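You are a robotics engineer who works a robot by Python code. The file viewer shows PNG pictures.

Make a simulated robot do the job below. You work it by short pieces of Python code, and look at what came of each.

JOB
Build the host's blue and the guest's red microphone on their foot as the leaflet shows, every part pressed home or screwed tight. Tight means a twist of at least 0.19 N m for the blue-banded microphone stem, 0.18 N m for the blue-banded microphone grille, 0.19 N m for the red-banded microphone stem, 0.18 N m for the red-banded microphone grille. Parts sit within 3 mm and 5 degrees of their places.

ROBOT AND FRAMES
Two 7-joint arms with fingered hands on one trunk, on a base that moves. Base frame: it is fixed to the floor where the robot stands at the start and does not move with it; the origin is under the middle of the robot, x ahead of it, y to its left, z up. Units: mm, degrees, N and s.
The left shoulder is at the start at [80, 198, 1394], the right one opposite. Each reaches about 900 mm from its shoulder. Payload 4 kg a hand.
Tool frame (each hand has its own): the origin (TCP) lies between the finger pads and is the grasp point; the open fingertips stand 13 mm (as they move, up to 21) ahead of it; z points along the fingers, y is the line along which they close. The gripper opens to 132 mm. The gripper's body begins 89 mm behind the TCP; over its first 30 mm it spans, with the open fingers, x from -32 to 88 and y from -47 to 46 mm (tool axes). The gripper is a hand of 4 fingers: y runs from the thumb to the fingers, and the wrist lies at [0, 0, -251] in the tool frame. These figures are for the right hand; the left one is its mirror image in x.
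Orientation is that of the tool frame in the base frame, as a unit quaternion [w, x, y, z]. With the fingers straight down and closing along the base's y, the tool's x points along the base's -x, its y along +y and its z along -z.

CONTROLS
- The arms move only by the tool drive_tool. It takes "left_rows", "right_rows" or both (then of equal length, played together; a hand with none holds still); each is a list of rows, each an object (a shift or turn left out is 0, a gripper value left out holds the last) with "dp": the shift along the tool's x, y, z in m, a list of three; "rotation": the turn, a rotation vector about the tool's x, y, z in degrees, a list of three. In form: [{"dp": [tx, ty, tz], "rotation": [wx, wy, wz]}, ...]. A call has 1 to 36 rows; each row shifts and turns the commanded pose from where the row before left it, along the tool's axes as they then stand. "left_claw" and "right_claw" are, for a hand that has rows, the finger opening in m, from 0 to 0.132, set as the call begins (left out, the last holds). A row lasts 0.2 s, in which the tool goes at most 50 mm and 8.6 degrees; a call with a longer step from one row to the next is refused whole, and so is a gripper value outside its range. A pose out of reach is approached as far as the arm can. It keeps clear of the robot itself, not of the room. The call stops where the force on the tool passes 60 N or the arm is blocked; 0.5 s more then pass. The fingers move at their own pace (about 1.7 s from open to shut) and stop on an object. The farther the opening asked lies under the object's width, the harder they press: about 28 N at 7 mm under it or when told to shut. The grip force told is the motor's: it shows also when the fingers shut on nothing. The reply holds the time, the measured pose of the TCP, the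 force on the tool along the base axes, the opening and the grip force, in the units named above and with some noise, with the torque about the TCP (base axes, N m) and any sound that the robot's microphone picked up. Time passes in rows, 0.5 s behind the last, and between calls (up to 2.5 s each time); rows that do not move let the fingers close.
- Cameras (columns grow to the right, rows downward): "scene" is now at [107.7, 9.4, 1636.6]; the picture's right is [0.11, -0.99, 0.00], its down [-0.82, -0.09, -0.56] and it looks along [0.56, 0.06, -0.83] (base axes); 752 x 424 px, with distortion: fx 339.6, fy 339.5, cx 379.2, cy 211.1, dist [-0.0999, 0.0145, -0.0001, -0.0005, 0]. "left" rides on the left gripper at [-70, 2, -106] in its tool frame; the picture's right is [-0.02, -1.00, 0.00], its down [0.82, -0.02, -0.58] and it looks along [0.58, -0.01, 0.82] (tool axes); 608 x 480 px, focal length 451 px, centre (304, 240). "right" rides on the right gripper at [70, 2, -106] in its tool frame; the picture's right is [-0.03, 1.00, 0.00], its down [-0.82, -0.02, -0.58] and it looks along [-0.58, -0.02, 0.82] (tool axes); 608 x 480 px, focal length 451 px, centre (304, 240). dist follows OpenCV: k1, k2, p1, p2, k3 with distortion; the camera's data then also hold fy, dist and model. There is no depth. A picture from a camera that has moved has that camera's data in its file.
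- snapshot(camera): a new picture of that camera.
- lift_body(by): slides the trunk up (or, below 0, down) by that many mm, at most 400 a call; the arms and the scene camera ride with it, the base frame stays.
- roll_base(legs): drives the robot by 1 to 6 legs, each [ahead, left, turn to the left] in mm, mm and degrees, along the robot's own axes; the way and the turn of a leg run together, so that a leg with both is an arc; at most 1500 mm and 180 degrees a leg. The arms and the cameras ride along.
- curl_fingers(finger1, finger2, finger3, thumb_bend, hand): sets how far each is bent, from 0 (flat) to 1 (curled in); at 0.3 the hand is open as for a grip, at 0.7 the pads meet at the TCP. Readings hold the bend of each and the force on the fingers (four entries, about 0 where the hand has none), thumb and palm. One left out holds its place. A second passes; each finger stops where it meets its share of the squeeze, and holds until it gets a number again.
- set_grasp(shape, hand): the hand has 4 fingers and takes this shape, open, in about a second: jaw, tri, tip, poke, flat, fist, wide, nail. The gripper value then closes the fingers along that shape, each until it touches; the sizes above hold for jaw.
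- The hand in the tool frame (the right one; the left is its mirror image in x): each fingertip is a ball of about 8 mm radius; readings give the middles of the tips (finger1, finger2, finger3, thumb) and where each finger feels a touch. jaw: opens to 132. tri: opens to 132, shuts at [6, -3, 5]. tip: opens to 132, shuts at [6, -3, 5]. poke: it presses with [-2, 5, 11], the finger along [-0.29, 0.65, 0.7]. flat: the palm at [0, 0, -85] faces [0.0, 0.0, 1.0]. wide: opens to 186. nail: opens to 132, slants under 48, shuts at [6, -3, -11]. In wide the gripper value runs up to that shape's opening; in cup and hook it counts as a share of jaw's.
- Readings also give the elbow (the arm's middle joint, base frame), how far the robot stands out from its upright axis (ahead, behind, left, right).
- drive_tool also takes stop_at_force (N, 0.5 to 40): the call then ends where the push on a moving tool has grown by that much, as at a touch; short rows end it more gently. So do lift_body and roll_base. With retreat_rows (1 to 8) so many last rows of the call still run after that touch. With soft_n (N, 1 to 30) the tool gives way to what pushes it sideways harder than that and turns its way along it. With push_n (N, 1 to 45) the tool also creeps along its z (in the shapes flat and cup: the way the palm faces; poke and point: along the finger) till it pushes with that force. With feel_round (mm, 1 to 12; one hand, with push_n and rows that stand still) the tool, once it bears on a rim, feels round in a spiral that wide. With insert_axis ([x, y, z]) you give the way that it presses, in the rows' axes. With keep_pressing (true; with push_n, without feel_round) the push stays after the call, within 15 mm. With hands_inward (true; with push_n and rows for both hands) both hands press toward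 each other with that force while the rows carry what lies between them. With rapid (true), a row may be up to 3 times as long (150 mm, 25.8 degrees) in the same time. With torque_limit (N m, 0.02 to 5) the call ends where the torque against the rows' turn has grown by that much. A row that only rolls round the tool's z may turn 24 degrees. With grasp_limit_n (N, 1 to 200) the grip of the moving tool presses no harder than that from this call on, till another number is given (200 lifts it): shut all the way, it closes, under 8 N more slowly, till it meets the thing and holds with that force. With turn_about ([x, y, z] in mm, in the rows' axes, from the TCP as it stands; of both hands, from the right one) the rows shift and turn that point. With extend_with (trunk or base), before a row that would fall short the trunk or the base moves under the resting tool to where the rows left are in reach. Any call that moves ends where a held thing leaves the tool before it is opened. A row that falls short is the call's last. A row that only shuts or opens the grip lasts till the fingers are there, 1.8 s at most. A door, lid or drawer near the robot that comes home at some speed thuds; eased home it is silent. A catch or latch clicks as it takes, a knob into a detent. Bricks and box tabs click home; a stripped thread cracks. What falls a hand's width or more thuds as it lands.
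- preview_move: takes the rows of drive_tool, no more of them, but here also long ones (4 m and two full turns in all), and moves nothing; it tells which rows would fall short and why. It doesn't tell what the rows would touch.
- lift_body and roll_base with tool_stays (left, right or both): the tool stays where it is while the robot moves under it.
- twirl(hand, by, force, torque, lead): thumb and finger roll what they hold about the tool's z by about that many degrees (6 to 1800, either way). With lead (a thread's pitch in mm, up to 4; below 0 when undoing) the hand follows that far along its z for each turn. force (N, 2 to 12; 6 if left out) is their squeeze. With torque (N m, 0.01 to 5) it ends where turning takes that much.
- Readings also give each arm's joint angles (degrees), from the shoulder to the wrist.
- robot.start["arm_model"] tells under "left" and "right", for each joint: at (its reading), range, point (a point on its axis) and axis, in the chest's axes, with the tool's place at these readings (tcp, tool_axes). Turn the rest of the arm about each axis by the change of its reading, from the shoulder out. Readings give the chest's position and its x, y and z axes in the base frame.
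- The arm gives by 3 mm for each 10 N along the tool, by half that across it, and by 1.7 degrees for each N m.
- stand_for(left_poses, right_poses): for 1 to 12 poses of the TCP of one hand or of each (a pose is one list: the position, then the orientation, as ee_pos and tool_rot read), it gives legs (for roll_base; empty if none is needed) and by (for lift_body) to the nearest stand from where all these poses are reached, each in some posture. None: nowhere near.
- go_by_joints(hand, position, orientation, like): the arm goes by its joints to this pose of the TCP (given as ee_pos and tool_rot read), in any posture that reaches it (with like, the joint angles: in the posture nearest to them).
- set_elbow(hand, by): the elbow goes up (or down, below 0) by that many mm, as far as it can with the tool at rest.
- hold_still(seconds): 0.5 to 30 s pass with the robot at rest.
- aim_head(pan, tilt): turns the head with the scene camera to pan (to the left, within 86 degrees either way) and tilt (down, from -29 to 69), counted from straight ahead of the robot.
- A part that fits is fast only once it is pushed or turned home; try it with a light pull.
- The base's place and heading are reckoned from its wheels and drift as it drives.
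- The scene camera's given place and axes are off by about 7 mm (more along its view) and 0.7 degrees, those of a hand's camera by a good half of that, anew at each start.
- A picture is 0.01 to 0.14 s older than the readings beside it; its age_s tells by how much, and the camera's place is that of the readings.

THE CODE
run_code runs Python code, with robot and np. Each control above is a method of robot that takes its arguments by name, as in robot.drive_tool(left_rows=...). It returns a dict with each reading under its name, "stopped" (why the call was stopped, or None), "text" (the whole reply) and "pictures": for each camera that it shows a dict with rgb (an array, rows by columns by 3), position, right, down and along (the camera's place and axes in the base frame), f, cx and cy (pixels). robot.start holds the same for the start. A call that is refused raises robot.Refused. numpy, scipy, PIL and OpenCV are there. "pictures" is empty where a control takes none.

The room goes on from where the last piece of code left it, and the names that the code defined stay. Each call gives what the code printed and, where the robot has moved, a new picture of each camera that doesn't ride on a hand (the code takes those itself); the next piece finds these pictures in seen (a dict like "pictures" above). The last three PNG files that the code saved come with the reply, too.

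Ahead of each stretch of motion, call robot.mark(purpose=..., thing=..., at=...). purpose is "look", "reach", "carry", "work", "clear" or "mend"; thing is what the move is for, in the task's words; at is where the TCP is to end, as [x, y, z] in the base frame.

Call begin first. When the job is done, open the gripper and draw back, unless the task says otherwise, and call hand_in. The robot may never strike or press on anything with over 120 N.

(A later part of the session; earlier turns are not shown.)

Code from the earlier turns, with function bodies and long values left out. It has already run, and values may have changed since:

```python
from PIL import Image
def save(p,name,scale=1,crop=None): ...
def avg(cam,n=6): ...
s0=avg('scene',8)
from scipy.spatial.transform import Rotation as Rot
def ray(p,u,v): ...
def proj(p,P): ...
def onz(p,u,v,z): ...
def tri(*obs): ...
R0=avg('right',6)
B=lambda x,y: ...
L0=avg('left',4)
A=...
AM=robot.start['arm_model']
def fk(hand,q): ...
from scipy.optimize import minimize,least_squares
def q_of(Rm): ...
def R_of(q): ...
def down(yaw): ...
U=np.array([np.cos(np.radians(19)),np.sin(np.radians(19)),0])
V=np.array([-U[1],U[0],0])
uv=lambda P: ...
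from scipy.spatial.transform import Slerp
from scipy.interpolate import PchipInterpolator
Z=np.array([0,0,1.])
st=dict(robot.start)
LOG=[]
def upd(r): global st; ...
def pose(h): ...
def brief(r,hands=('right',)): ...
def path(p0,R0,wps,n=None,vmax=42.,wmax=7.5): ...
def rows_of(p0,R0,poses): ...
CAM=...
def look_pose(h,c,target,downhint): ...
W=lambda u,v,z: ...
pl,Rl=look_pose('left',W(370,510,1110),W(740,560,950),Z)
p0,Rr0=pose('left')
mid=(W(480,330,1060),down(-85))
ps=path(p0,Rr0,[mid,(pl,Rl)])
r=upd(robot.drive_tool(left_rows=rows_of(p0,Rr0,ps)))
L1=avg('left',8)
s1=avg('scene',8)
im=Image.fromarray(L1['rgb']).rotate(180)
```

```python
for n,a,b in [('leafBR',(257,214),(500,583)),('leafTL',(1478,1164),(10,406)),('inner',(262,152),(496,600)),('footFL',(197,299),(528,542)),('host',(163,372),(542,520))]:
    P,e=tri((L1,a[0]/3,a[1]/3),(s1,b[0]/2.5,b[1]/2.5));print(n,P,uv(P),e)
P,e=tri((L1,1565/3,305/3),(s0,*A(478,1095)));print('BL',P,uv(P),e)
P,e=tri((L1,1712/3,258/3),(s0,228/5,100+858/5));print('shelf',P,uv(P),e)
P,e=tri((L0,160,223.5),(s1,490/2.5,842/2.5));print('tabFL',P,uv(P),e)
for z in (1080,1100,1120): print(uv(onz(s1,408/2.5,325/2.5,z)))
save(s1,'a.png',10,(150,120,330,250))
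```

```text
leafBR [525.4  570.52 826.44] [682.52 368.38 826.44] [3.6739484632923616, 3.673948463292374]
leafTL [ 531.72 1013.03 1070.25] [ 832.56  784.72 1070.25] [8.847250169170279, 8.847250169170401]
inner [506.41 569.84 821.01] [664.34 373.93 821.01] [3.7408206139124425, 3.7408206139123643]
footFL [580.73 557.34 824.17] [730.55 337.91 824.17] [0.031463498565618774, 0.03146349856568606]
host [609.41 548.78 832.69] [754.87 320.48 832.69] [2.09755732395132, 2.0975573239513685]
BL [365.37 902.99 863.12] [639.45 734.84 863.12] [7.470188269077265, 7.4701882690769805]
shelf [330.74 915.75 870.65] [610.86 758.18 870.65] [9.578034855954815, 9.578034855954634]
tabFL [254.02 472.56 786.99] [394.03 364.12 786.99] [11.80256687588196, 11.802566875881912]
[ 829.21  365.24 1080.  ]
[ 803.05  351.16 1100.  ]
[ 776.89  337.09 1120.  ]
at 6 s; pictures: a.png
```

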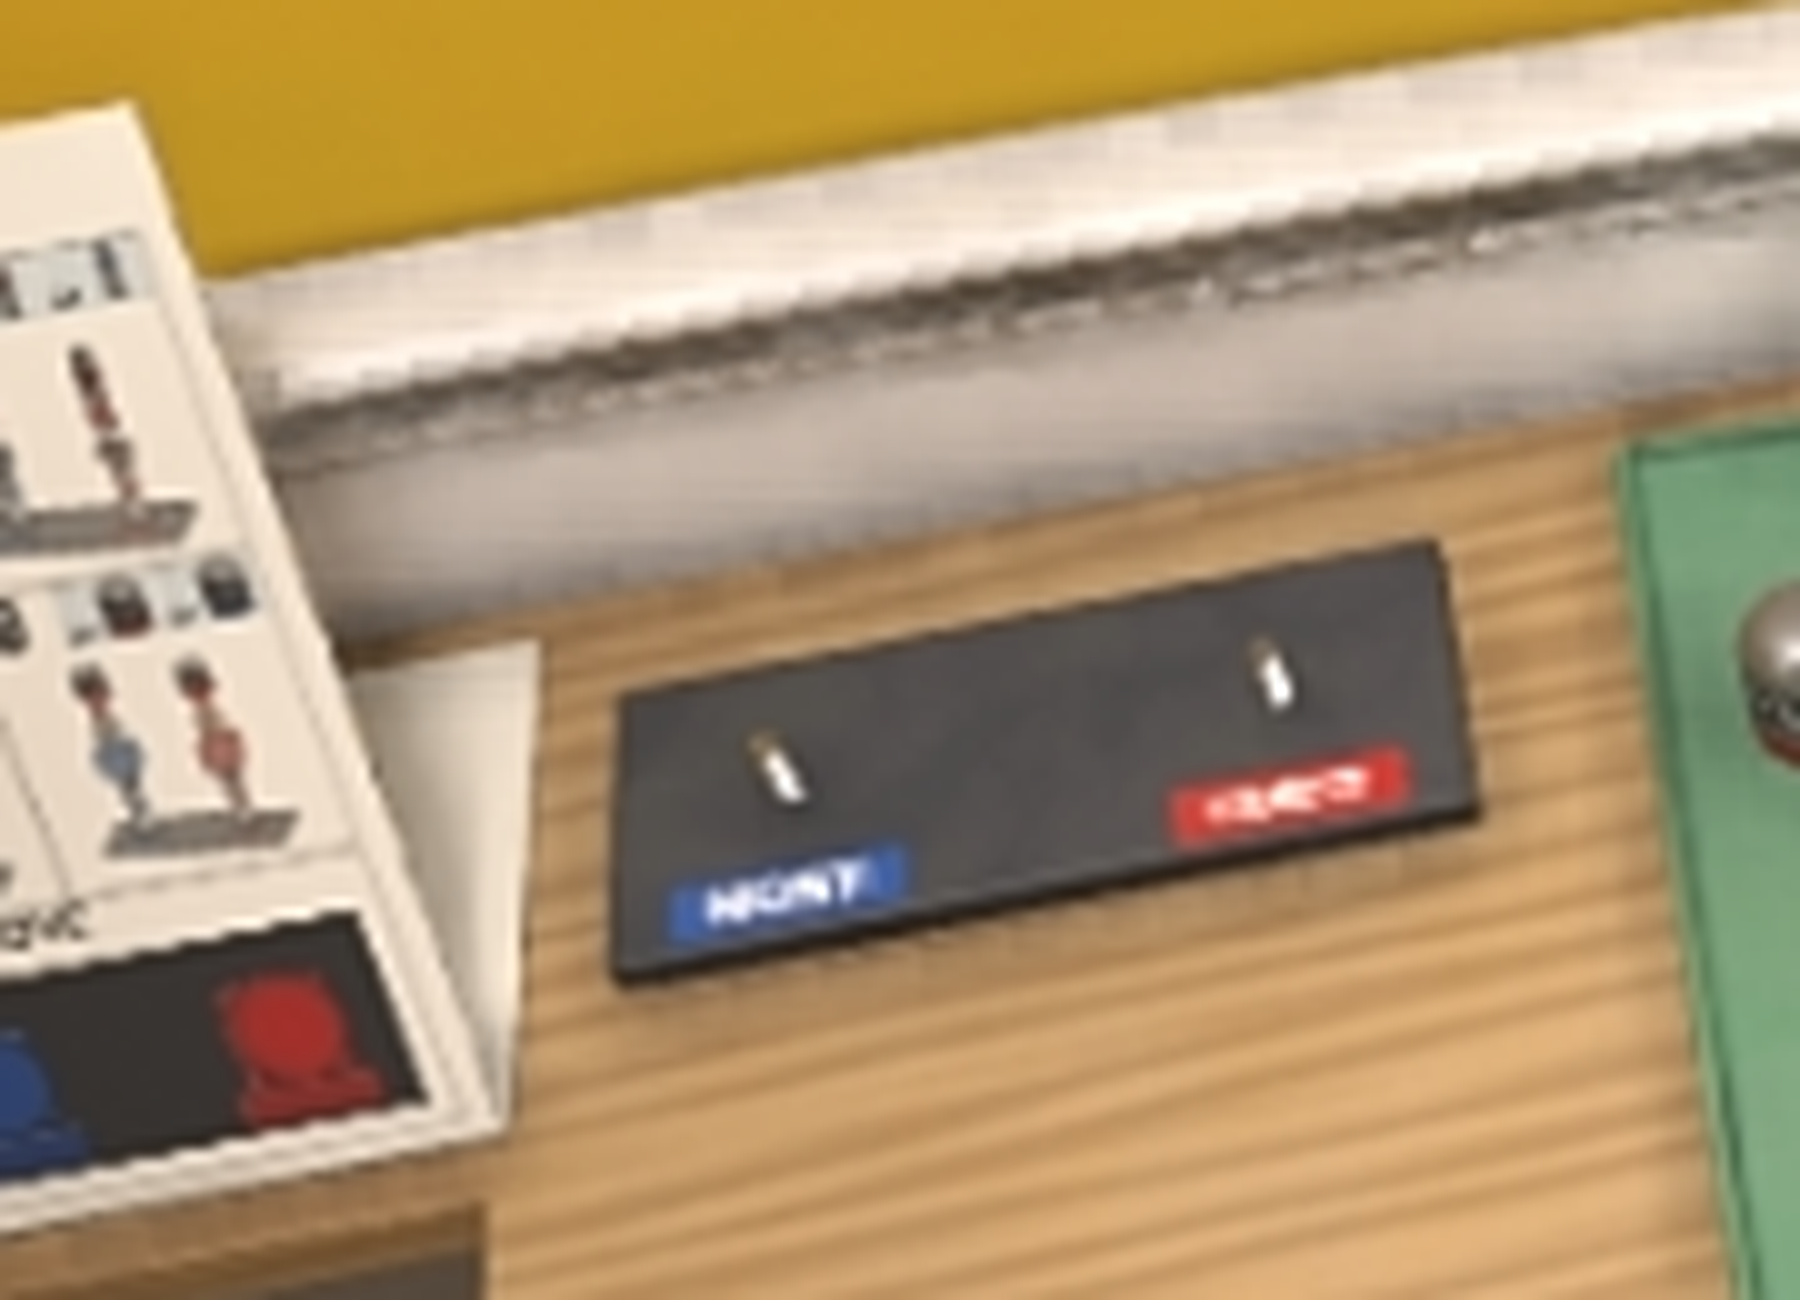

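```python
R1=avg('right',6)
for h,p in (('left',L1),('right',R1)):
    t,Rm=pose(h);Rc=np.array([p['right'],p['down'],p['along']]).T
    print(h,p['position'],Rm.T@(p['position']-t),np.degrees(Rot.from_matrix(CAM[h][1].T@Rm.T@Rc).as_rotvec()))
print(s0['position'],s1['position'],s0['along']*100,s1['along']*100)
print(st['text'])
print(robot.preview_move(right_rows=[{'dp':[0,0,0]}]).keys())
save(R1,'a.png',5,(70,190,350,480))
save(R1,'b.png',5,(330,90,608,480))
save(s1,'c.png',12,(300,135,460,295))
```

```text
left [ 182.2  603.5 1109.1] [ -69.72    2.14 -105.82] [ 0.06 -0.01 -0.  ]
right [ 315.7  -56.4 1152.4] [  68.11    1.39 -106.27] [0.05 0.04 0.02]
[ 107.7    9.4 1636.6] [ 107.1   10.9 1633.8] [ 56.01   6.32 -82.6 ] [ 56.04   6.24 -82.59]
t: 5.7
left_ee_pos: [284.4, 655.9, 1055.5]
left_tool_rot: [-0.066, 0.938, 0.213, 0.264]
left_ft_force: [1.1, 0.1, 0.3]
left_wrist_torque: [-0.03, -0.02, 0.01]
left_width: 131.9
left_grasp_force: 0.1
left_shape: jaw
left_bend: [0.3, 0.3, 0.3, 0.3]
left_finger forces: [0.0, 0.0, 0.0, 0.1, 0.0, 0.1]
left_fingertips: [[-18.1, 72.9, 4.7], [17.8, 73.4, 4.5], [17.6, -74.6, 5.1], [-18.0, -74.5, 5.2]]
left_joint angles: [77.7, -3.2, 47.5, 80.0, 70.0, -127.4, -86.8]
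left_elbow: [108.9, 327.5, 1128.3]
right_ee_pos: [383.6, -58.0, 1046.0]
right_tool_rot: [-0.001, 0.0, 1.0, -0.001]
right_ft_force: [0.1, -0.2, -0.3]
right_wrist_torque: [0.02, -0.02, -0.02]
right_width: 132.0
right_grasp_force: 0.1
right_shape: jaw
right_bend: [0.3, 0.3, 0.3, 0.3]
right_finger forces: [0.0, 0.0, 0.0, 0.1, 0.0, 0.0]
right_fingertips: [[17.7, 73.8, 5.1], [-17.8, 74.4, 5.0], [-18.2, -74.0, 4.5], [17.4, -74.5, 5.5]]
right_joint angles: [-24.4, -39.7, 91.6, 66.2, 105.7, 164.0, 40.1]
right_elbow: [124.3, -178.7, 1184.4]
left joints allow a turn about the tool's z of: [90.0, -280.0]
trunk travel left (down, up): [-803.0, 37.0]
robot x, y, heading: [4.3, 3.0, -0.0]
stands out: [446.0, 275.0, 743.0, 315.0]
chest position: [1.6, 1.5, 1391.5]
chest axes: [[1.0, 0.0, -0.0009], [0.0, 1.0, -0.0014], [0.0009, 0.0014, 1.0]]
head pan, tilt: [6.5, 55.6]
dict_keys(['stopped', 'text', 'every row is in reach', 'right fingertips at the last pose, as now bent (base frame)', 'pictures'])
at 6 s; pictures: scene, a.png, b.png, c.png
```

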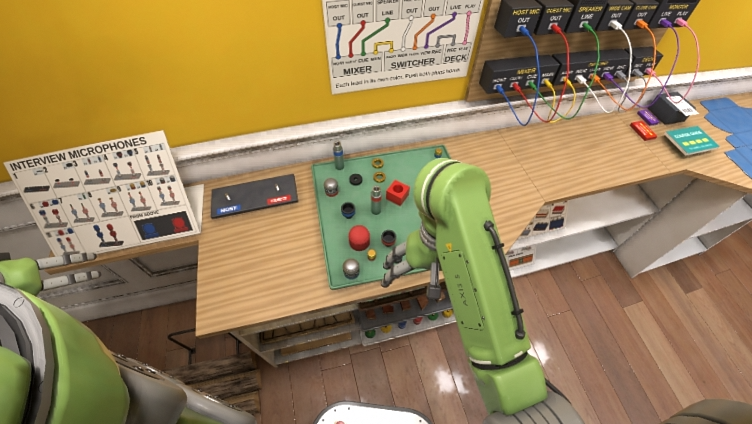

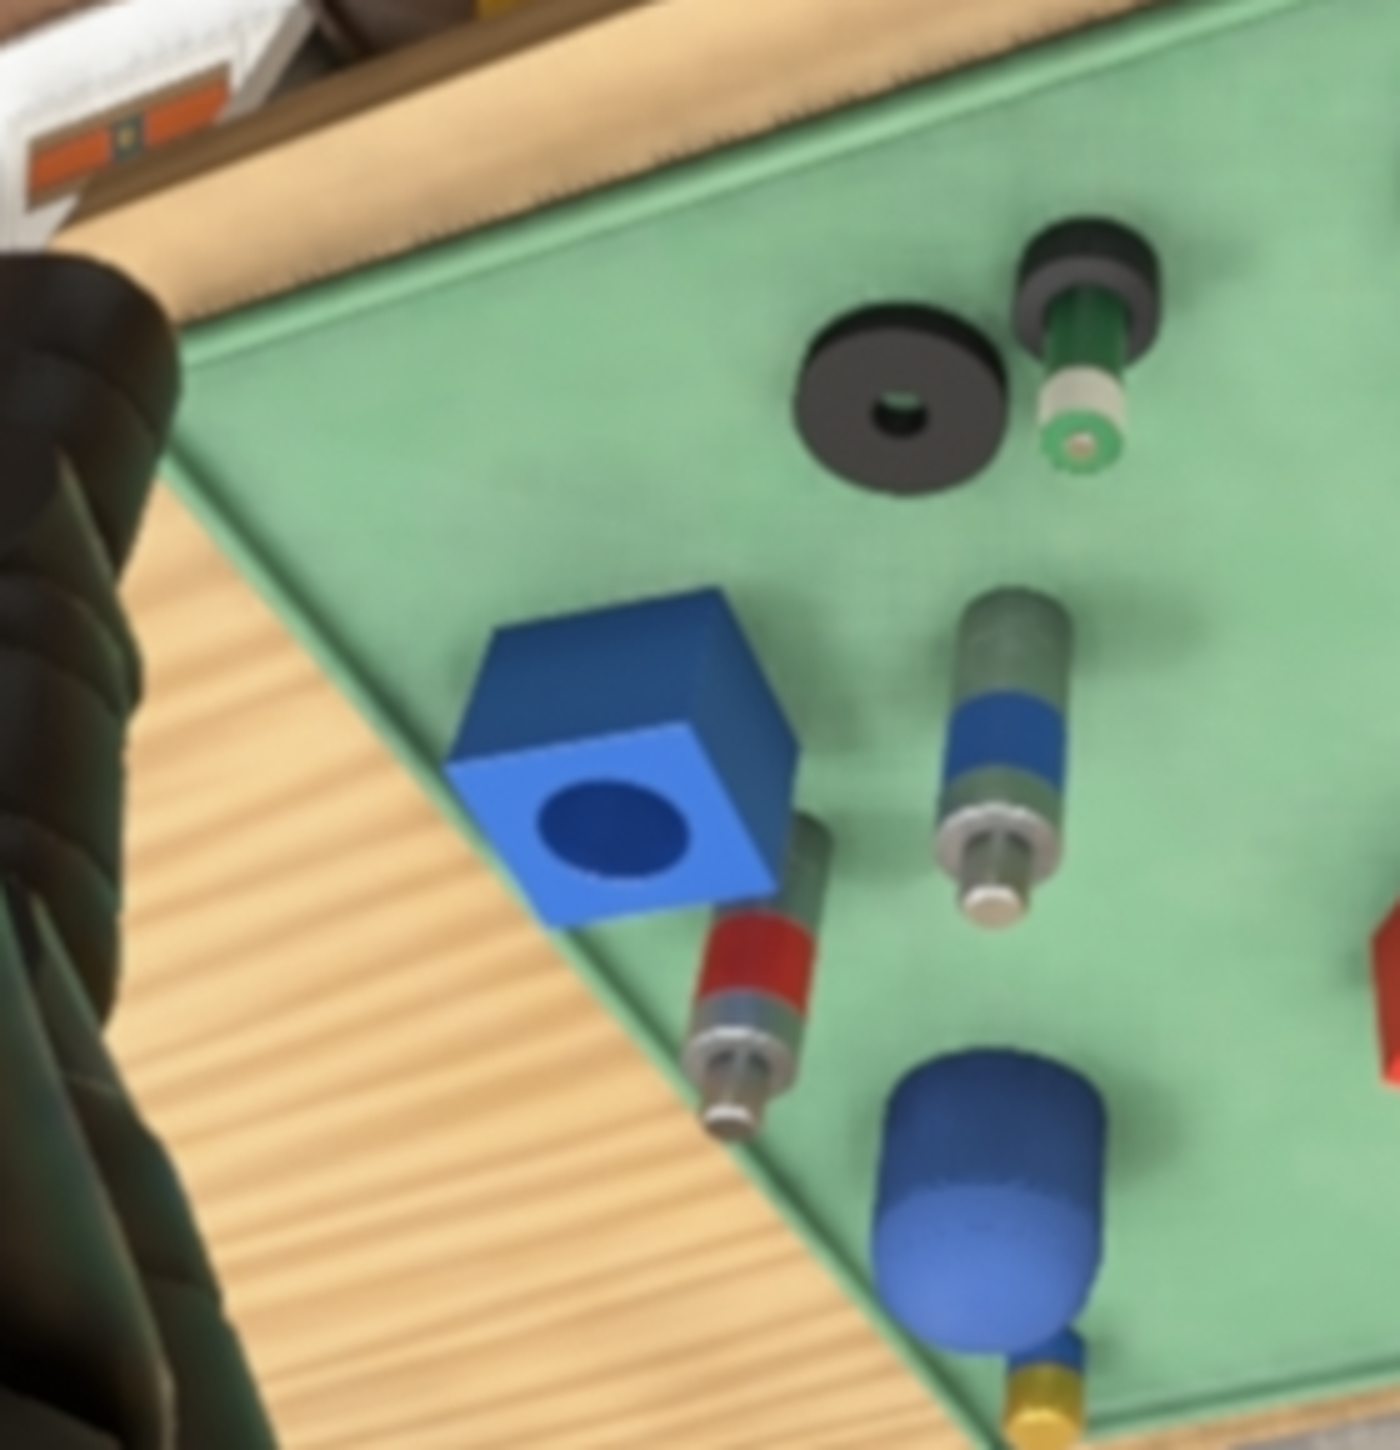

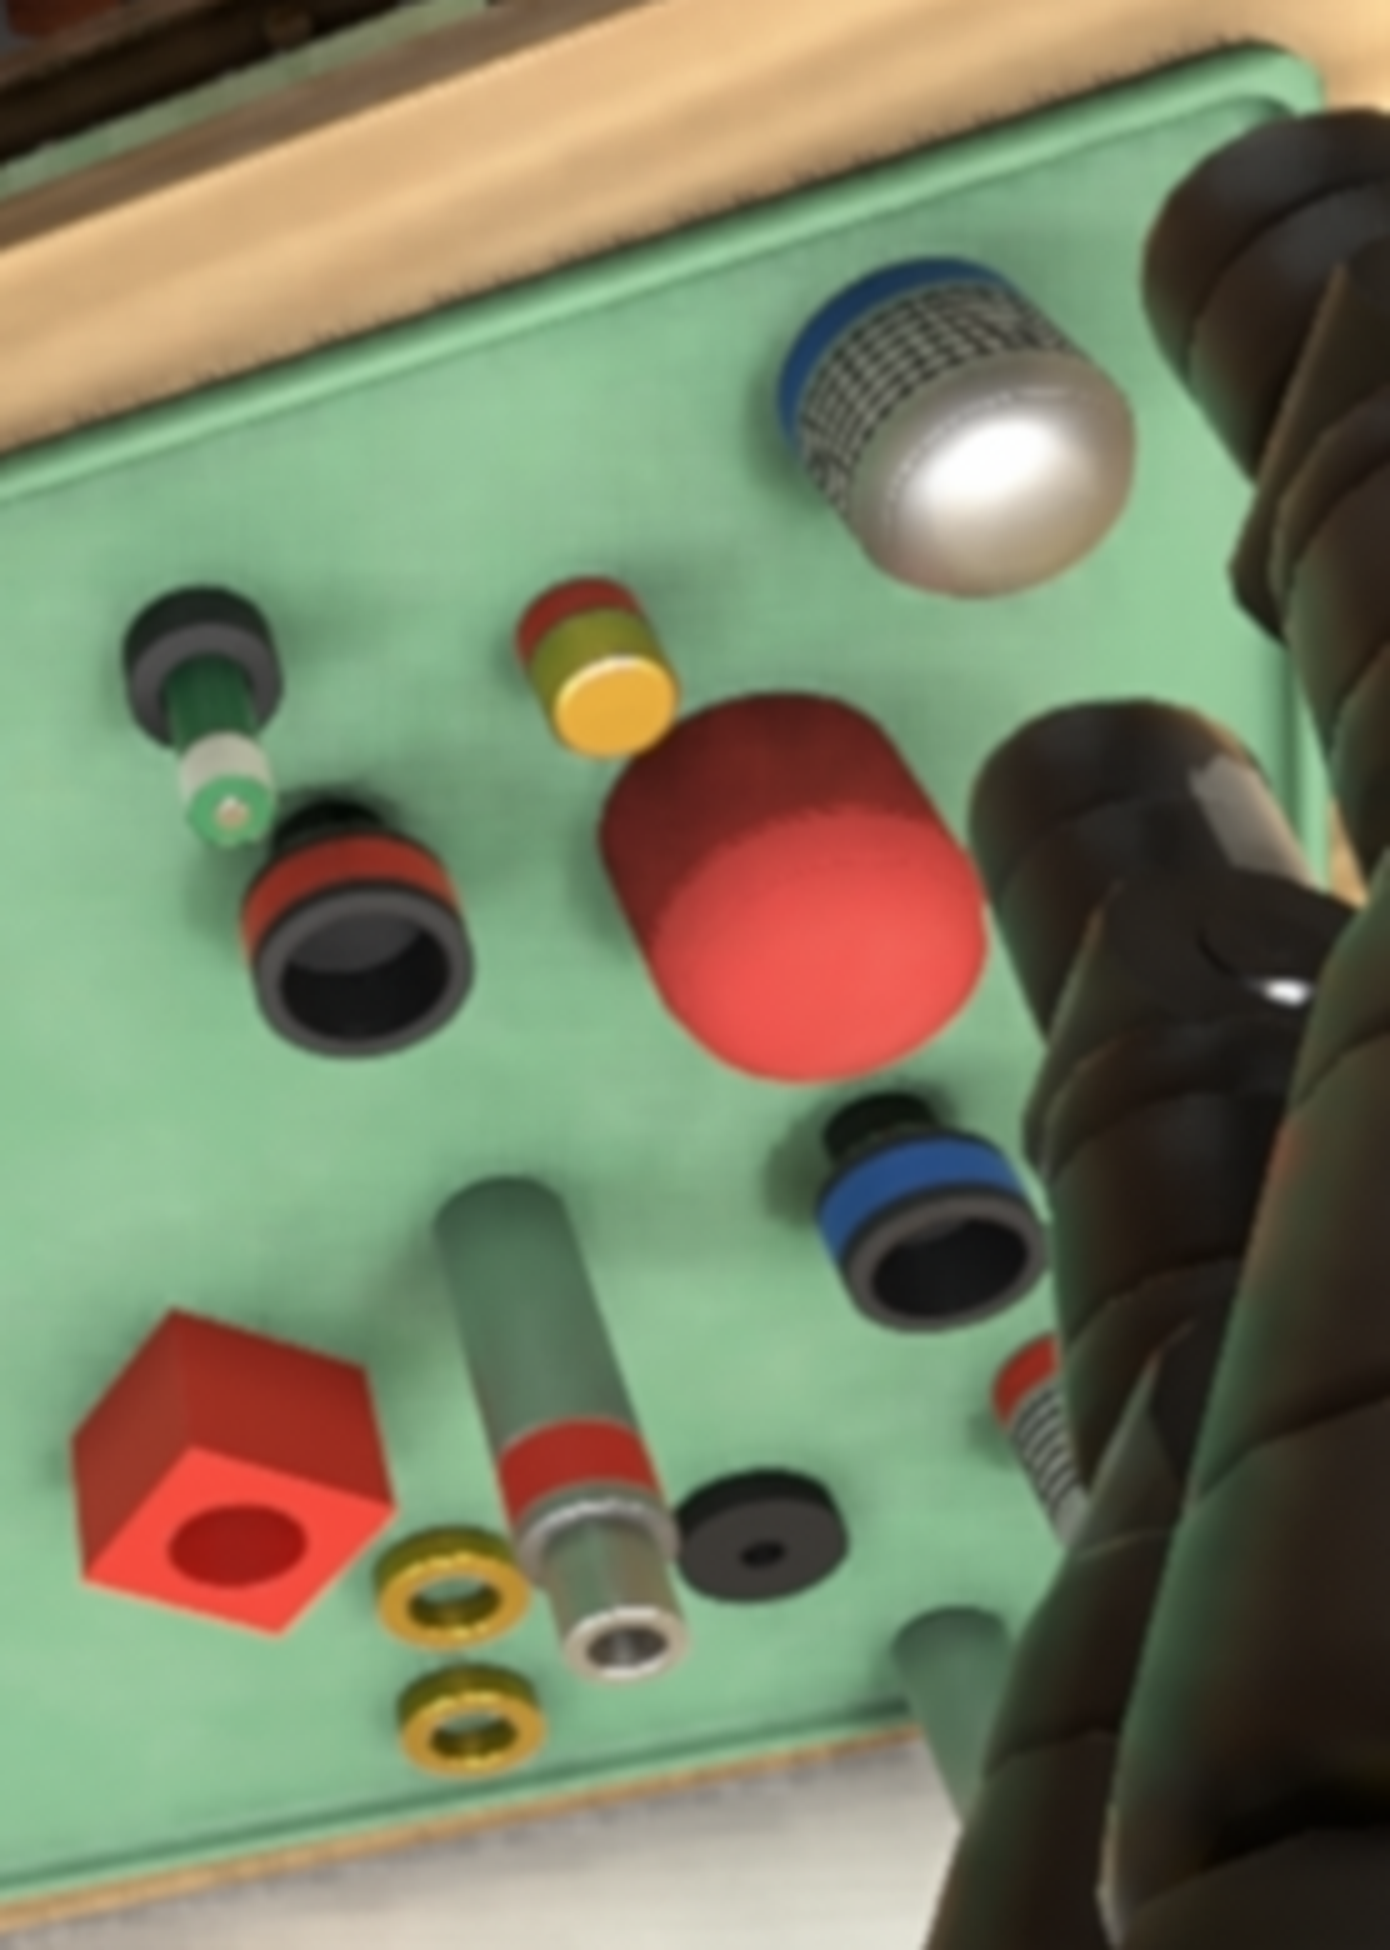

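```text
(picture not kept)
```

```python
def corr(p,e):
    """apply mount correction e=(dx,dy,dz mm, rx,ry,rz deg) in camera axes"""
    Rc=np.array([p['right'],p['down'],p['along']]).T
    Rc=Rot.from_matrix(Rc).as_matrix()
    q=dict(p);q['position']=np.array(p['position'])+Rc@e[:3]
    R2=Rc@Rot.from_rotvec(np.radians(e[3:6])).as_matrix()
    q['right'],q['down'],q['along']=R2.T
    return q
C=lambda x,y:(300+x/12,135+y/12);Bq=lambda x,y:(330+x/5,90+y/5);Aq=lambda x,y:(70+x/5,190+y/5);S25=lambda x,y:(x/2.5,y/2.5)
IM={'s1':('scene',s1),'s0':('scene',s0),'R1':('right',R1),'L0':('left',L0),'L1':('left',L1)}
OB=[]
for n,a,b in [('rc_near',(1213,742),(193,1447)),('rc_nearb',(1200,855),(175,1308)),('rc_left',(1035,675),(398,1508)),('rc_far',(1150,537),(277,1637)),('rc_right',(1318,622),(83,1581)),('ring1',(954,503),(453,1597)),('ring2',(932,333),(471,1727)),('washA',(670,528),(763,1551)),('bodyR',(917,648),(625,1644)),('cupR',(1064,1220),(364,972)),('cupB',(578,876),(948,1262)),('capR',(860,1418),(615,707)),('matFL',(385,1822),(1275,103))]:
    OB+=[(n,'s1',*C(*a)),(n,'R1',*Bq(*b))]
OB+=[('matBR','s1',*C(1712,137)),('matBR','R1',*Aq(1015,1445))]
for n,a,b in [('leafBR',(257,214),(500,583)),('leafTL',(1478,1164),(10,406)),('inner',(262,152),(496,600)),('footFL',(197,299),(528,541))]:
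    OB+=[(n,'L1',a[0]/3,a[1]/3),(n,'s1',*S25(*b))]
OB+=[('leafBL','L1',1565/3,305/3),('leafBL','s0',*A(478,1095)),('shelf','L1',1712/3,258/3),('shelf','s0',228/5,100+858/5),('tabFL','L0',160,223.5),('tabFL','s1',*S25(490,842))]
names=sorted({o[0] for o in OB})
P0=np.array([tri(*[(IM[o[1]][1],o[2],o[3]) for o in OB if o[0]==n])[0] for n in names])
def res(x):
    E={'scene':x[0:6],'right':x[6:12],'left':x[12:18]};zt=x[18];P=dict(zip(names,x[19:].reshape(-1,3)))
    cs={k:corr(p,E[c]) for k,(c,p) in IM.items()}
    r=[(proj(cs[o[1]],P[o[0]])-o[2:])/0.5 for o in OB]
    r+=[E['scene']/[6,6,10,.6,.6,.6],E['right']/[3,3,5,.35,.35,.35],E['left']/[3,3,5,.35,.35,.35]]
    r+=[[(P[n][2]-zt)/1 for n in('inner','shelf','tabFL')],[(P[n][2]-zt-3)/2 for n in('leafBR','leafBL','matFL','matBR','rc_nearb')],[(P['cupR'][2]-P['cupB'][2]),(P['ring1'][2]-P['ring2'][2])],(P['rc_near']-P['rc_nearb'])[:2],[P[n][2]-P['rc_near'][2] for n in('rc_left','rc_far','rc_right')]]
    return np.concatenate(r)
sol=least_squares(res,np.r_[np.zeros(18),815,P0.ravel()]);x=sol.x
print(sol.cost,x[:6],x[6:12],x[12:18],x[18])
E={'scene':x[0:6],'right':x[6:12],'left':x[12:18]};zt=x[18]
PT=dict(zip(names,x[19:].reshape(-1,3)))
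for n in names: print(n,PT[n],uv(PT[n]))
s1c=corr(s1,E['scene']);R1c=corr(R1,E['right'])
for n,p in [('tab F',(490,842)),('tab F',(900,751)),('back',(620,437)),('back',(1245,323))]: print(n,uv(onz(s1c,*S25(*p),zt)))
for z in (0,100): print([uv(onz(s1c,*S25(*p),z)) for p in [(690,915),(640,880),(655,940),(645,1000)]])
```

```text
24.760463148693145 [ 3.89 -0.7   9.98  1.    0.61 -0.38] [-0.92  0.73  0.48  0.07 -0.17  0.03] [-2.38  0.61 -1.23  0.04 -0.24  0.06] 803.4125240523122
bodyR [693.52  70.49 907.25] [ 678.68 -159.14  907.25]
capR [538.94  64.54 827.72] [ 530.59 -114.44  827.72]
cupB [668.04 149.01 839.52] [680.16 -76.6  839.52]
cupR [588.27  24.03 839.5 ] [ 564.04 -168.8   839.5 ]
footFL [607.09 549.98 806.85] [753.07 322.37 806.85]
inner [532.9  564.99 803.04] [687.81 360.72 803.04]
leafBL [404.71 954.96 806.36] [693.57 771.17 806.36]
leafBR [553.88 565.67 808.  ] [707.87 354.52 808.  ]
leafTL [ 544.23 1010.01 1064.87] [ 843.41  777.8  1064.87]
matBR [ 992.8  -123.67  807.99] [ 898.45 -440.15  807.99]
matFL [441.46 155.74 807.56] [468.11   3.53 807.56]
rc_far [789.21  23.11 842.14] [ 753.74 -235.1   842.14]
rc_left [741.65  46.21 842.06] [ 716.29 -197.76  842.06]
rc_near [720.58   0.17 842.01] [ 681.38 -234.43  842.01]
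rc_nearb [720.02   0.29 803.74] [ 680.89 -234.14  803.74]
rc_right [766.96 -22.33 842.02] [ 717.91 -270.81  842.02]
ring1 [825.16  75.45 807.69] [ 804.77 -197.31  807.69]
ring2 [884.2   87.58 807.54] [ 864.54 -205.06  807.54]
shelf [370.28 981.75 803.46] [669.73 807.71 803.46]
tabFL [270.44 458.88 803.34] [405.1  345.84 803.34]
washA [803.53 148.26 810.76] [ 808.02 -121.42  810.76]
tab F [405.09 346.2  803.41]
tab F [417.79 -60.6  803.41]
back [906.05 217.18 803.41]
back [ 947.06 -677.41  803.41]
[array([489.01, 340.35,   0.  ]), array([569.04, 427.93,   0.  ]), array([457.59, 405.53,   0.  ]), array([360.73, 428.24,   0.  ])]
[array([465.7 , 317.59, 100.  ]), array([540.81, 399.78, 100.  ]), array([436.22, 378.76, 100.  ]), array([345.31, 400.07, 100.  ])]
at 6 s; pictures: none, as the robot has not moved
```

```python
TH=21.3
U=np.array([np.cos(np.radians(TH)),np.sin(np.radians(TH)),0]);V=np.array([-U[1],U[0],0])
zm=zt
print('tray',[uv(tri((s1c,*S25(*a)),(R1c,b[0]/2,b[1]/2))[0]) for a,b in [((907,863),(757,17)),((900,826),(785,58)),((893,762),(853,132)),((925,832),(730,68))]])
PARTS={}
PARTS['washA']=PT['washA'];PARTS['ring1']=PT['ring1'];PARTS['ring2']=PT['ring2'];PARTS['bodyR']=PT['bodyR'];PARTS['cupR']=PT['cupR'];PARTS['cupB']=PT['cupB'];PARTS['capR']=PT['capR']
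PARTS['cubeR']=(PT['rc_near']+PT['rc_far'])/2
PARTS['washB']=onz(R1c,*Aq(900,412),zm+7);PARTS['batB']=onz(R1c,*Aq(1080,442),zm+50);PARTS['batA']=onz(R1c,*Bq(230,810),zm+50)
PARTS['stemB']=onz(R1c,*Aq(993,907),zm+75);PARTS['stemR']=onz(R1c,*Aq(730,1120),zm+75);PARTS['cubeB']=onz(R1c,*Aq(613,828),zm+39)
PARTS['foamB']=onz(R1c,*Aq(990,1200),zm+30);PARTS['foamR']=onz(R1c,*Bq(795,885),zm+30);PARTS['grilB']=onz(R1c,*Bq(960,430),zm+22)
PARTS['capB']=onz(s1c,*C(1662,190),zm+24);PARTS['bodyB']=onz(s1c,*C(447,100),zm+104);PARTS['grilR']=onz(s1c,*C(375,630),zm+22)
PARTS['studB']=onz(s1c,150+793/10,120+793/10,zm+10);PARTS['studR']=onz(s1c,150+1280/10,120+700/10,zm+10)
for k,v in PARTS.items(): print(k,v,uv(v))
def ik(hand,P,Rm,base,zc,q0=None):
    bx,by,th=base;Rb=Rot.from_euler('z',th,degrees=True).as_matrix()
    Pl=Rb.T@(np.array(P)-[bx,by,zc]);Rl=Rb.T@Rm
    m=AM[hand];lo,hi=np.array(m['range']).T
    def f(q):
        p,R_,_=fk(hand,q);return np.r_[p-Pl,Rot.from_matrix(R_.T@Rl).as_rotvec()*300]
    if q0 is None:
        az=np.degrees(np.arctan2(Pl[1]-m['point'][1][1],Pl[0]-78))
        q0=[np.clip(az*(1 if hand=='left' else -1),-100,100),10,50,50,80,130 if hand=='right' else -130,0]
    s=least_squares(f,np.clip(q0,lo+3,hi-3),bounds=(lo+2,hi-2),max_nfev=60)
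    return np.linalg.norm(s.fun),s.x
for th,bu,bv in [(TH+25,190,110),(TH+35,190,70)]:
    b=W(bu,bv,0);Rb=Rot.from_euler('z',th,degrees=True).as_matrix();sh=b+Rb@[78,-198,0];shl=b+Rb@[78,198,0]
    print(th,b,uv(sh),uv(shl),{k:int(np.linalg.norm((v-sh)[:2])) for k,v in PARTS.items()})
    print([uv(b+Rb@np.array([x,y,0])).round() [:2] for x,y in [(205,-125),(205,125),(115,-245),(115,245),(-150,245)]])
```

```text
tray [array([477.34, -81.98,  71.58]), array([492.01, -80.63, 244.26]), array([488.47, -80.51, 539.33]), array([ 507.53, -125.07,  117.01])]
washA [803.53 148.26 810.76] [ 802.5  -153.75  810.76]
ring1 [825.16  75.45 807.69] [ 796.2  -229.44  807.69]
ring2 [884.2   87.58 807.54] [ 855.62 -239.59  807.54]
bodyR [693.52  70.49 907.25] [ 671.75 -186.25  907.25]
cupR [588.27  24.03 839.5 ] [ 556.82 -191.3   839.5 ]
cupB [668.04 149.01 839.52] [ 676.54 -103.83  839.52]
capR [538.94  64.54 827.72] [ 525.57 -135.64  827.72]
cubeR [754.9   11.64 842.07] [ 707.56 -263.37  842.07]
washB [ 594.7  -119.19  810.41] [ 510.78 -327.07  810.41]
batB [567.1  -80.97 853.41] [ 498.95 -281.44  853.41]
batA [540.46  -5.22 853.41] [ 501.65 -201.19  853.41]
stemB [ 658.91 -100.91  878.41] [ 577.25 -333.36  878.41]
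stemR [ 724.7  -159.52  878.41] [ 617.25 -411.87  878.41]
cubeB [ 677.28 -182.99  842.41] [ 564.55 -416.52  842.41]
foamB [ 826.   -116.79  833.41] [ 727.15 -408.86  833.41]
foamR [574.7  101.1  833.41] [ 572.17 -114.56  833.41]
grilB [487.83 112.03 825.41] [495.2  -72.83 825.41]
capB [ 946.21 -108.56  827.41] [ 842.14 -444.86  827.41]
bodyB [855.82 209.32 907.41] [ 873.39 -115.85  907.41]
grilR [748.46 214.72 825.41] [775.33 -71.83 825.41]
studB [675.46 518.75 813.41] [817.75 237.95 813.41]
studR [728.51 379.37 813.41] [816.55  88.82 813.41]
46.3 [137.06 171.5    0.  ] [344.37 -36.48   0.  ] [177.01 322.41   0.  ] {'washA': 472, 'ring1': 491, 'ring2': 550, 'bodyR': 360, 'cupR': 262, 'cupB': 338, 'capR': 206, 'cubeR': 428, 'washB': 334, 'batB': 289, 'batA': 227, 'stemB': 377, 'stemR': 464, 'cubeB': 439, 'foamB': 534, 'foamR': 240, 'grilB': 155, 'capB': 643, 'bodyB': 534, 'grilR': 432, 'studB': 547, 'studR': 488}
[array([429.,  83.]), array([323., 310.]), array([398., -63.]), array([191., 381.]), array([-49., 269.])]
56.3 [151.59 134.24   0.  ] [367.46 -47.45   0.  ] [140.33 276.93   0.  ] {'washA': 447, 'ring1': 465, 'ring2': 524, 'bodyR': 334, 'cupR': 237, 'cupB': 314, 'capR': 181, 'cubeR': 402, 'washB': 314, 'batB': 268, 'batA': 204, 'stemB': 354, 'stemR': 441, 'cubeB': 418, 'foamB': 509, 'foamR': 215, 'grilB': 130, 'capB': 619, 'bodyB': 510, 'grilR': 408, 'studB': 533, 'studR': 469}
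[array([430.,  85.]), array([286., 290.]), array([425., -65.]), array([144., 337.]), array([-73., 185.])]
at 6 s; pictures: none, as the robot has not moved
```

```python
for th,bu,bv in [(TH+28,180,70),(TH+20,190,90)]:
  b=W(bu,bv,0);Rb=Rot.from_euler('z',th,degrees=True).as_matrix();sh=b+Rb@[78,-198,0];print(th,b,uv(sh))
  for zc in (1420,1330,1250):
    print('zc',zc)
    for k,z in [('grilB',830),('grilB',960),('capR',820),('batA',845),('batA',960),('cupR',830),('washB',815),('foamB',840),('capB',820),('ring2',812),('studB',820),('studB',1100)]:
        P=PARTS[k].copy();P[2]=z
        e,q=ik('right',P,down(TH),(b[0],b[1],th),zc)
        print('  ',k,z,int(np.linalg.norm((P-sh)[:2])),'err %.1f'%e,q.round().astype(int),fk('right',q)[2][3].round()) if e>0.5 or zc==1330 else None
```

```text
49.3 [142.28 130.6    0.  ] [341.83 -68.2    0.  ]
zc 1420
   grilB 830 153 err 2.3 [ 29 -46  25 108 146 106  55] [ -50. -126. -286.]
   capR 820 195 err 1.6 [ 48 -40  28 100 146 107  36] [   7. -119. -301.]
   batA 845 207 err 1.6 [ 68 -40  32 101 143 113  13] [  41. -108. -299.]
   batA 960 207 err 2.4 [ 68 -47  47 111 123 144  -7] [  45. -117. -282.]
   cupR 830 247 err 1.0 [ 58 -32  31  93 143 112  24] [  48. -149. -310.]
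   washB 815 309 err 1.9 [ 85 -21  31  80 144 109  -2] [  79. -203. -316.]
   foamB 840 514 err 19.0 [ 69  22  17  47 147 104  18] [ 149. -381. -264.]
   capB 820 626 err 56.9 [ 65  60 -12  19 160  71  33] [ 202. -464. -171.]
   ring2 812 541 err 45.7 [ 45  24  13  45 148  97  44] [ 218. -338. -266.]
   studB 820 565 err 14.4 [ -5  58 -12  19 159  74 102] [ 365. -174. -180.]
   studB 1100 565 err 13.5 [ -5  32  37  47 118 151  60] [ 335. -177. -170.]
zc 1330
   grilB 830 153 err 0.4 [ 30 -29  -6 142 128 137  36] [ -51. -124. -305.]
   grilB 960 153 err 12.2 [ 30 -64  56 127 108 162  16] [ -41. -130. -245.]
   capR 820 195 err 0.0 [ 48 -36  22 121 130 134  20] [   7. -117. -307.]
   batA 845 207 err 0.3 [ 68 -62  67  94 138 122   8] [  41. -106. -242.]
   batA 960 207 err 1.8 [ 68 -64  76 105 108 162 -22] [  49. -124. -230.]
   cupR 830 247 err 2.5 [ 58 -38  43 101 130 134  10] [  50. -152. -296.]
   washB 815 309 err 3.6 [ 85 -27  43  87 131 132 -15] [  79. -205. -301.]
   foamB 840 514 err 0.0 [ 70  17  37  41 141 117   9] [ 151. -392. -230.]
   capB 820 626 err 65.0 [ 64  34  15  42 143 108  20] [ 188. -419. -220.]
   ring2 812 541 err 20.8 [ 46  25  20  49 141 114  34] [ 227. -352. -247.]
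   studB 820 565 err 3.0 [ -5  42   3  43 146 108  88] [ 335. -177. -216.]
   studB 1100 565 err 2.8 [ -5  42  48  28 108 162  50] [ 358. -175.  -90.]
zc 1250
   grilB 830 153 err 2.4 [ 30 -52  40 129 108 162  16] [ -37. -132. -274.]
   grilB 960 153 err 69.2 [ 30 -64  51 140 108 162  16] [ -56. -121. -245.]
   batA 960 207 err 60.3 [ 68 -64  81 107 107 162 -22] [  53. -136. -223.]
   foamB 840 514 err 2.7 [ 69  18  38  53 126 140  -6] [ 153. -396. -223.]
   capB 820 626 err 26.6 [ 65  47  12  36 142 113  16] [ 201. -457. -168.]
   ring2 812 541 err 10.3 [ 46  25  28  51 132 131  24] [ 236. -362. -224.]
   studB 820 565 err 26.1 [ -5  28  26  51 130 133  74] [ 315. -176. -215.]
41.3 [144.33 152.87   0.  ] [331.02 -69.38   0.  ]
zc 1420
   grilB 830 164 err 1.9 [ 21 -45  26 106 146 107  55] [ -51. -149. -290.]
   grilB 960 164 err 6.6 [ 21 -34  14 136 108 161  17] [ -32. -155. -309.]
   capR 820 205 err 4.4 [ 38 -38  28  98 145 108  37] [   4. -139. -304.]
   batA 845 215 err 2.1 [ 57 -39  32 100 142 114  15] [  31. -123. -302.]
   batA 960 215 err 2.2 [ 58 -47  49 109 123 144  -5] [  35. -130. -282.]
   cupR 830 256 err 3.4 [ 48 -30  31  91 143 113  25] [  47. -163. -312.]
   washB 815 314 err 1.1 [ 75 -20  31  79 145 109   0] [  81. -207. -316.]
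   foamB 840 521 err 21.7 [ 60  23  16  46 147 103  19] [ 178. -372. -261.]
   capB 820 634 err 62.6 [ 56  60 -12  19 160  71  34] [ 241. -443. -170.]
   ring2 812 551 err 7.9 [ 38  57 -12  19 159  74  51] [ 303. -373. -185.]
   studB 820 575 err 21.2 [-12  58 -12  19 159  74 102] [ 361. -137. -178.]
   studB 1100 575 err 16.9 [-12  34  35  47 118 150  61] [ 335. -142. -166.]
zc 1330
   grilB 830 164 err 0.0 [ 21 -36  11 132 129 136  38] [ -51. -148. -302.]
   grilB 960 164 err 11.9 [ 21 -64  62 121 107 162  16] [ -35. -154. -243.]
   capR 820 205 err 0.0 [ 39 -61  64  92 141 116  32] [  -1. -134. -248.]
   batA 845 215 err 3.0 [ 58 -45  44 108 128 137   1] [  34. -127. -287.]
   batA 960 215 err 0.0 [ 58 -63  78 103 107 162 -20] [  40. -137. -228.]
   cupR 830 256 err 3.4 [ 48 -36  43  99 129 136  11] [  50. -166. -297.]
   washB 815 314 err 1.7 [ 75 -25  41  88 132 132 -13] [  81. -208. -303.]
   foamB 840 521 err 0.0 [ 61  20  34  41 141 116  10] [ 184. -385. -228.]
   capB 820 634 err 30.0 [ 56  67 -12  19 156  84  30] [ 252. -459. -131.]
   ring2 812 551 err 24.3 [ 37  27  18  48 142 113  35] [ 253. -332. -243.]
   studB 820 575 err 7.4 [-12  44   3  42 146 106  89] [ 335. -142. -211.]
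   studB 1100 575 err 4.2 [-12  46  44  27 112 157  55] [ 360. -137.  -83.]
zc 1250
   grilB 960 164 err 69.0 [ 21 -64  56 135 108 162  16] [ -51. -148. -245.]
   batA 845 215 err 2.0 [ 58 -64  75 100 123 144  -5] [  35. -129. -231.]
   batA 960 215 err 57.1 [ 58 -64  84 103 107 162 -20] [  47. -148. -219.]
   cupR 830 256 err 3.3 [ 48 -45  62  99 115 153  -3] [  54. -170. -269.]
   capB 820 634 err 9.1 [ 56  74 -12  19 151  96  25] [ 260. -470.  -93.]
   ring2 812 551 err 8.8 [ 38  29  25  49 134 128  26] [ 265. -344. -218.]
   studB 820 575 err 29.1 [-13  30  25  50 131 131  74] [ 315. -144. -211.]
at 6 s; pictures: none, as the robot has not moved
```

```python
th=47.;d=np.array([145-4.3,137-3.0,0])
al=Rot.from_euler('z',-th/2,degrees=True).apply(d)/np.sinc(th/360)
print(al)
tgt=np.array([145,137,0])+Rot.from_euler('z',th,degrees=True).apply(pose('right')[0]-[4.3,3,0])
robot.mark(purpose='reach',thing='stand at the foot and the mat',at=tgt.tolist())
r=upd(robot.roll_base(legs=[[float(al[0]),float(al[1]),th]],tool_stays='left'));brief(r,('left','right'));print(r['robot x, y, heading'],r['chest position'],r['head pan, tilt'])
R2=avg('right',6);s2=avg('scene',6);L2=avg('left',4);save(R2,'r.png',3);save(s2,'s.png',2.5)
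```

```text
[187.68  68.69   0.  ]
t=13.2 stop=None
 left p=[ 289.5  651.4 1055.3] z=[ 47.1  22.7 -85.3] yaw=-155.5 F=[-0.4, -0.5, 0.9] T=[0.01, -0.02, -0.02] w=131.9 g=0.0 q=[20, -29, 56, 100, 65, -127, -77]
 right p=[ 448.3  368.  1046. ] z=[  -0.1   -0.3 -100. ] yaw=46.2 F=[0.2, 0.4, -0.7] T=[0.02, 0.02, 0.01] w=132.0 g=0.0 q=[-24, -40, 92, 66, 106, 164, 40]
[138.7, 134.1, 46.2] [139.9, 133.4, 1391.7] [6.5, 55.6]
at 13 s; pictures: scene, r.png, s.png
```

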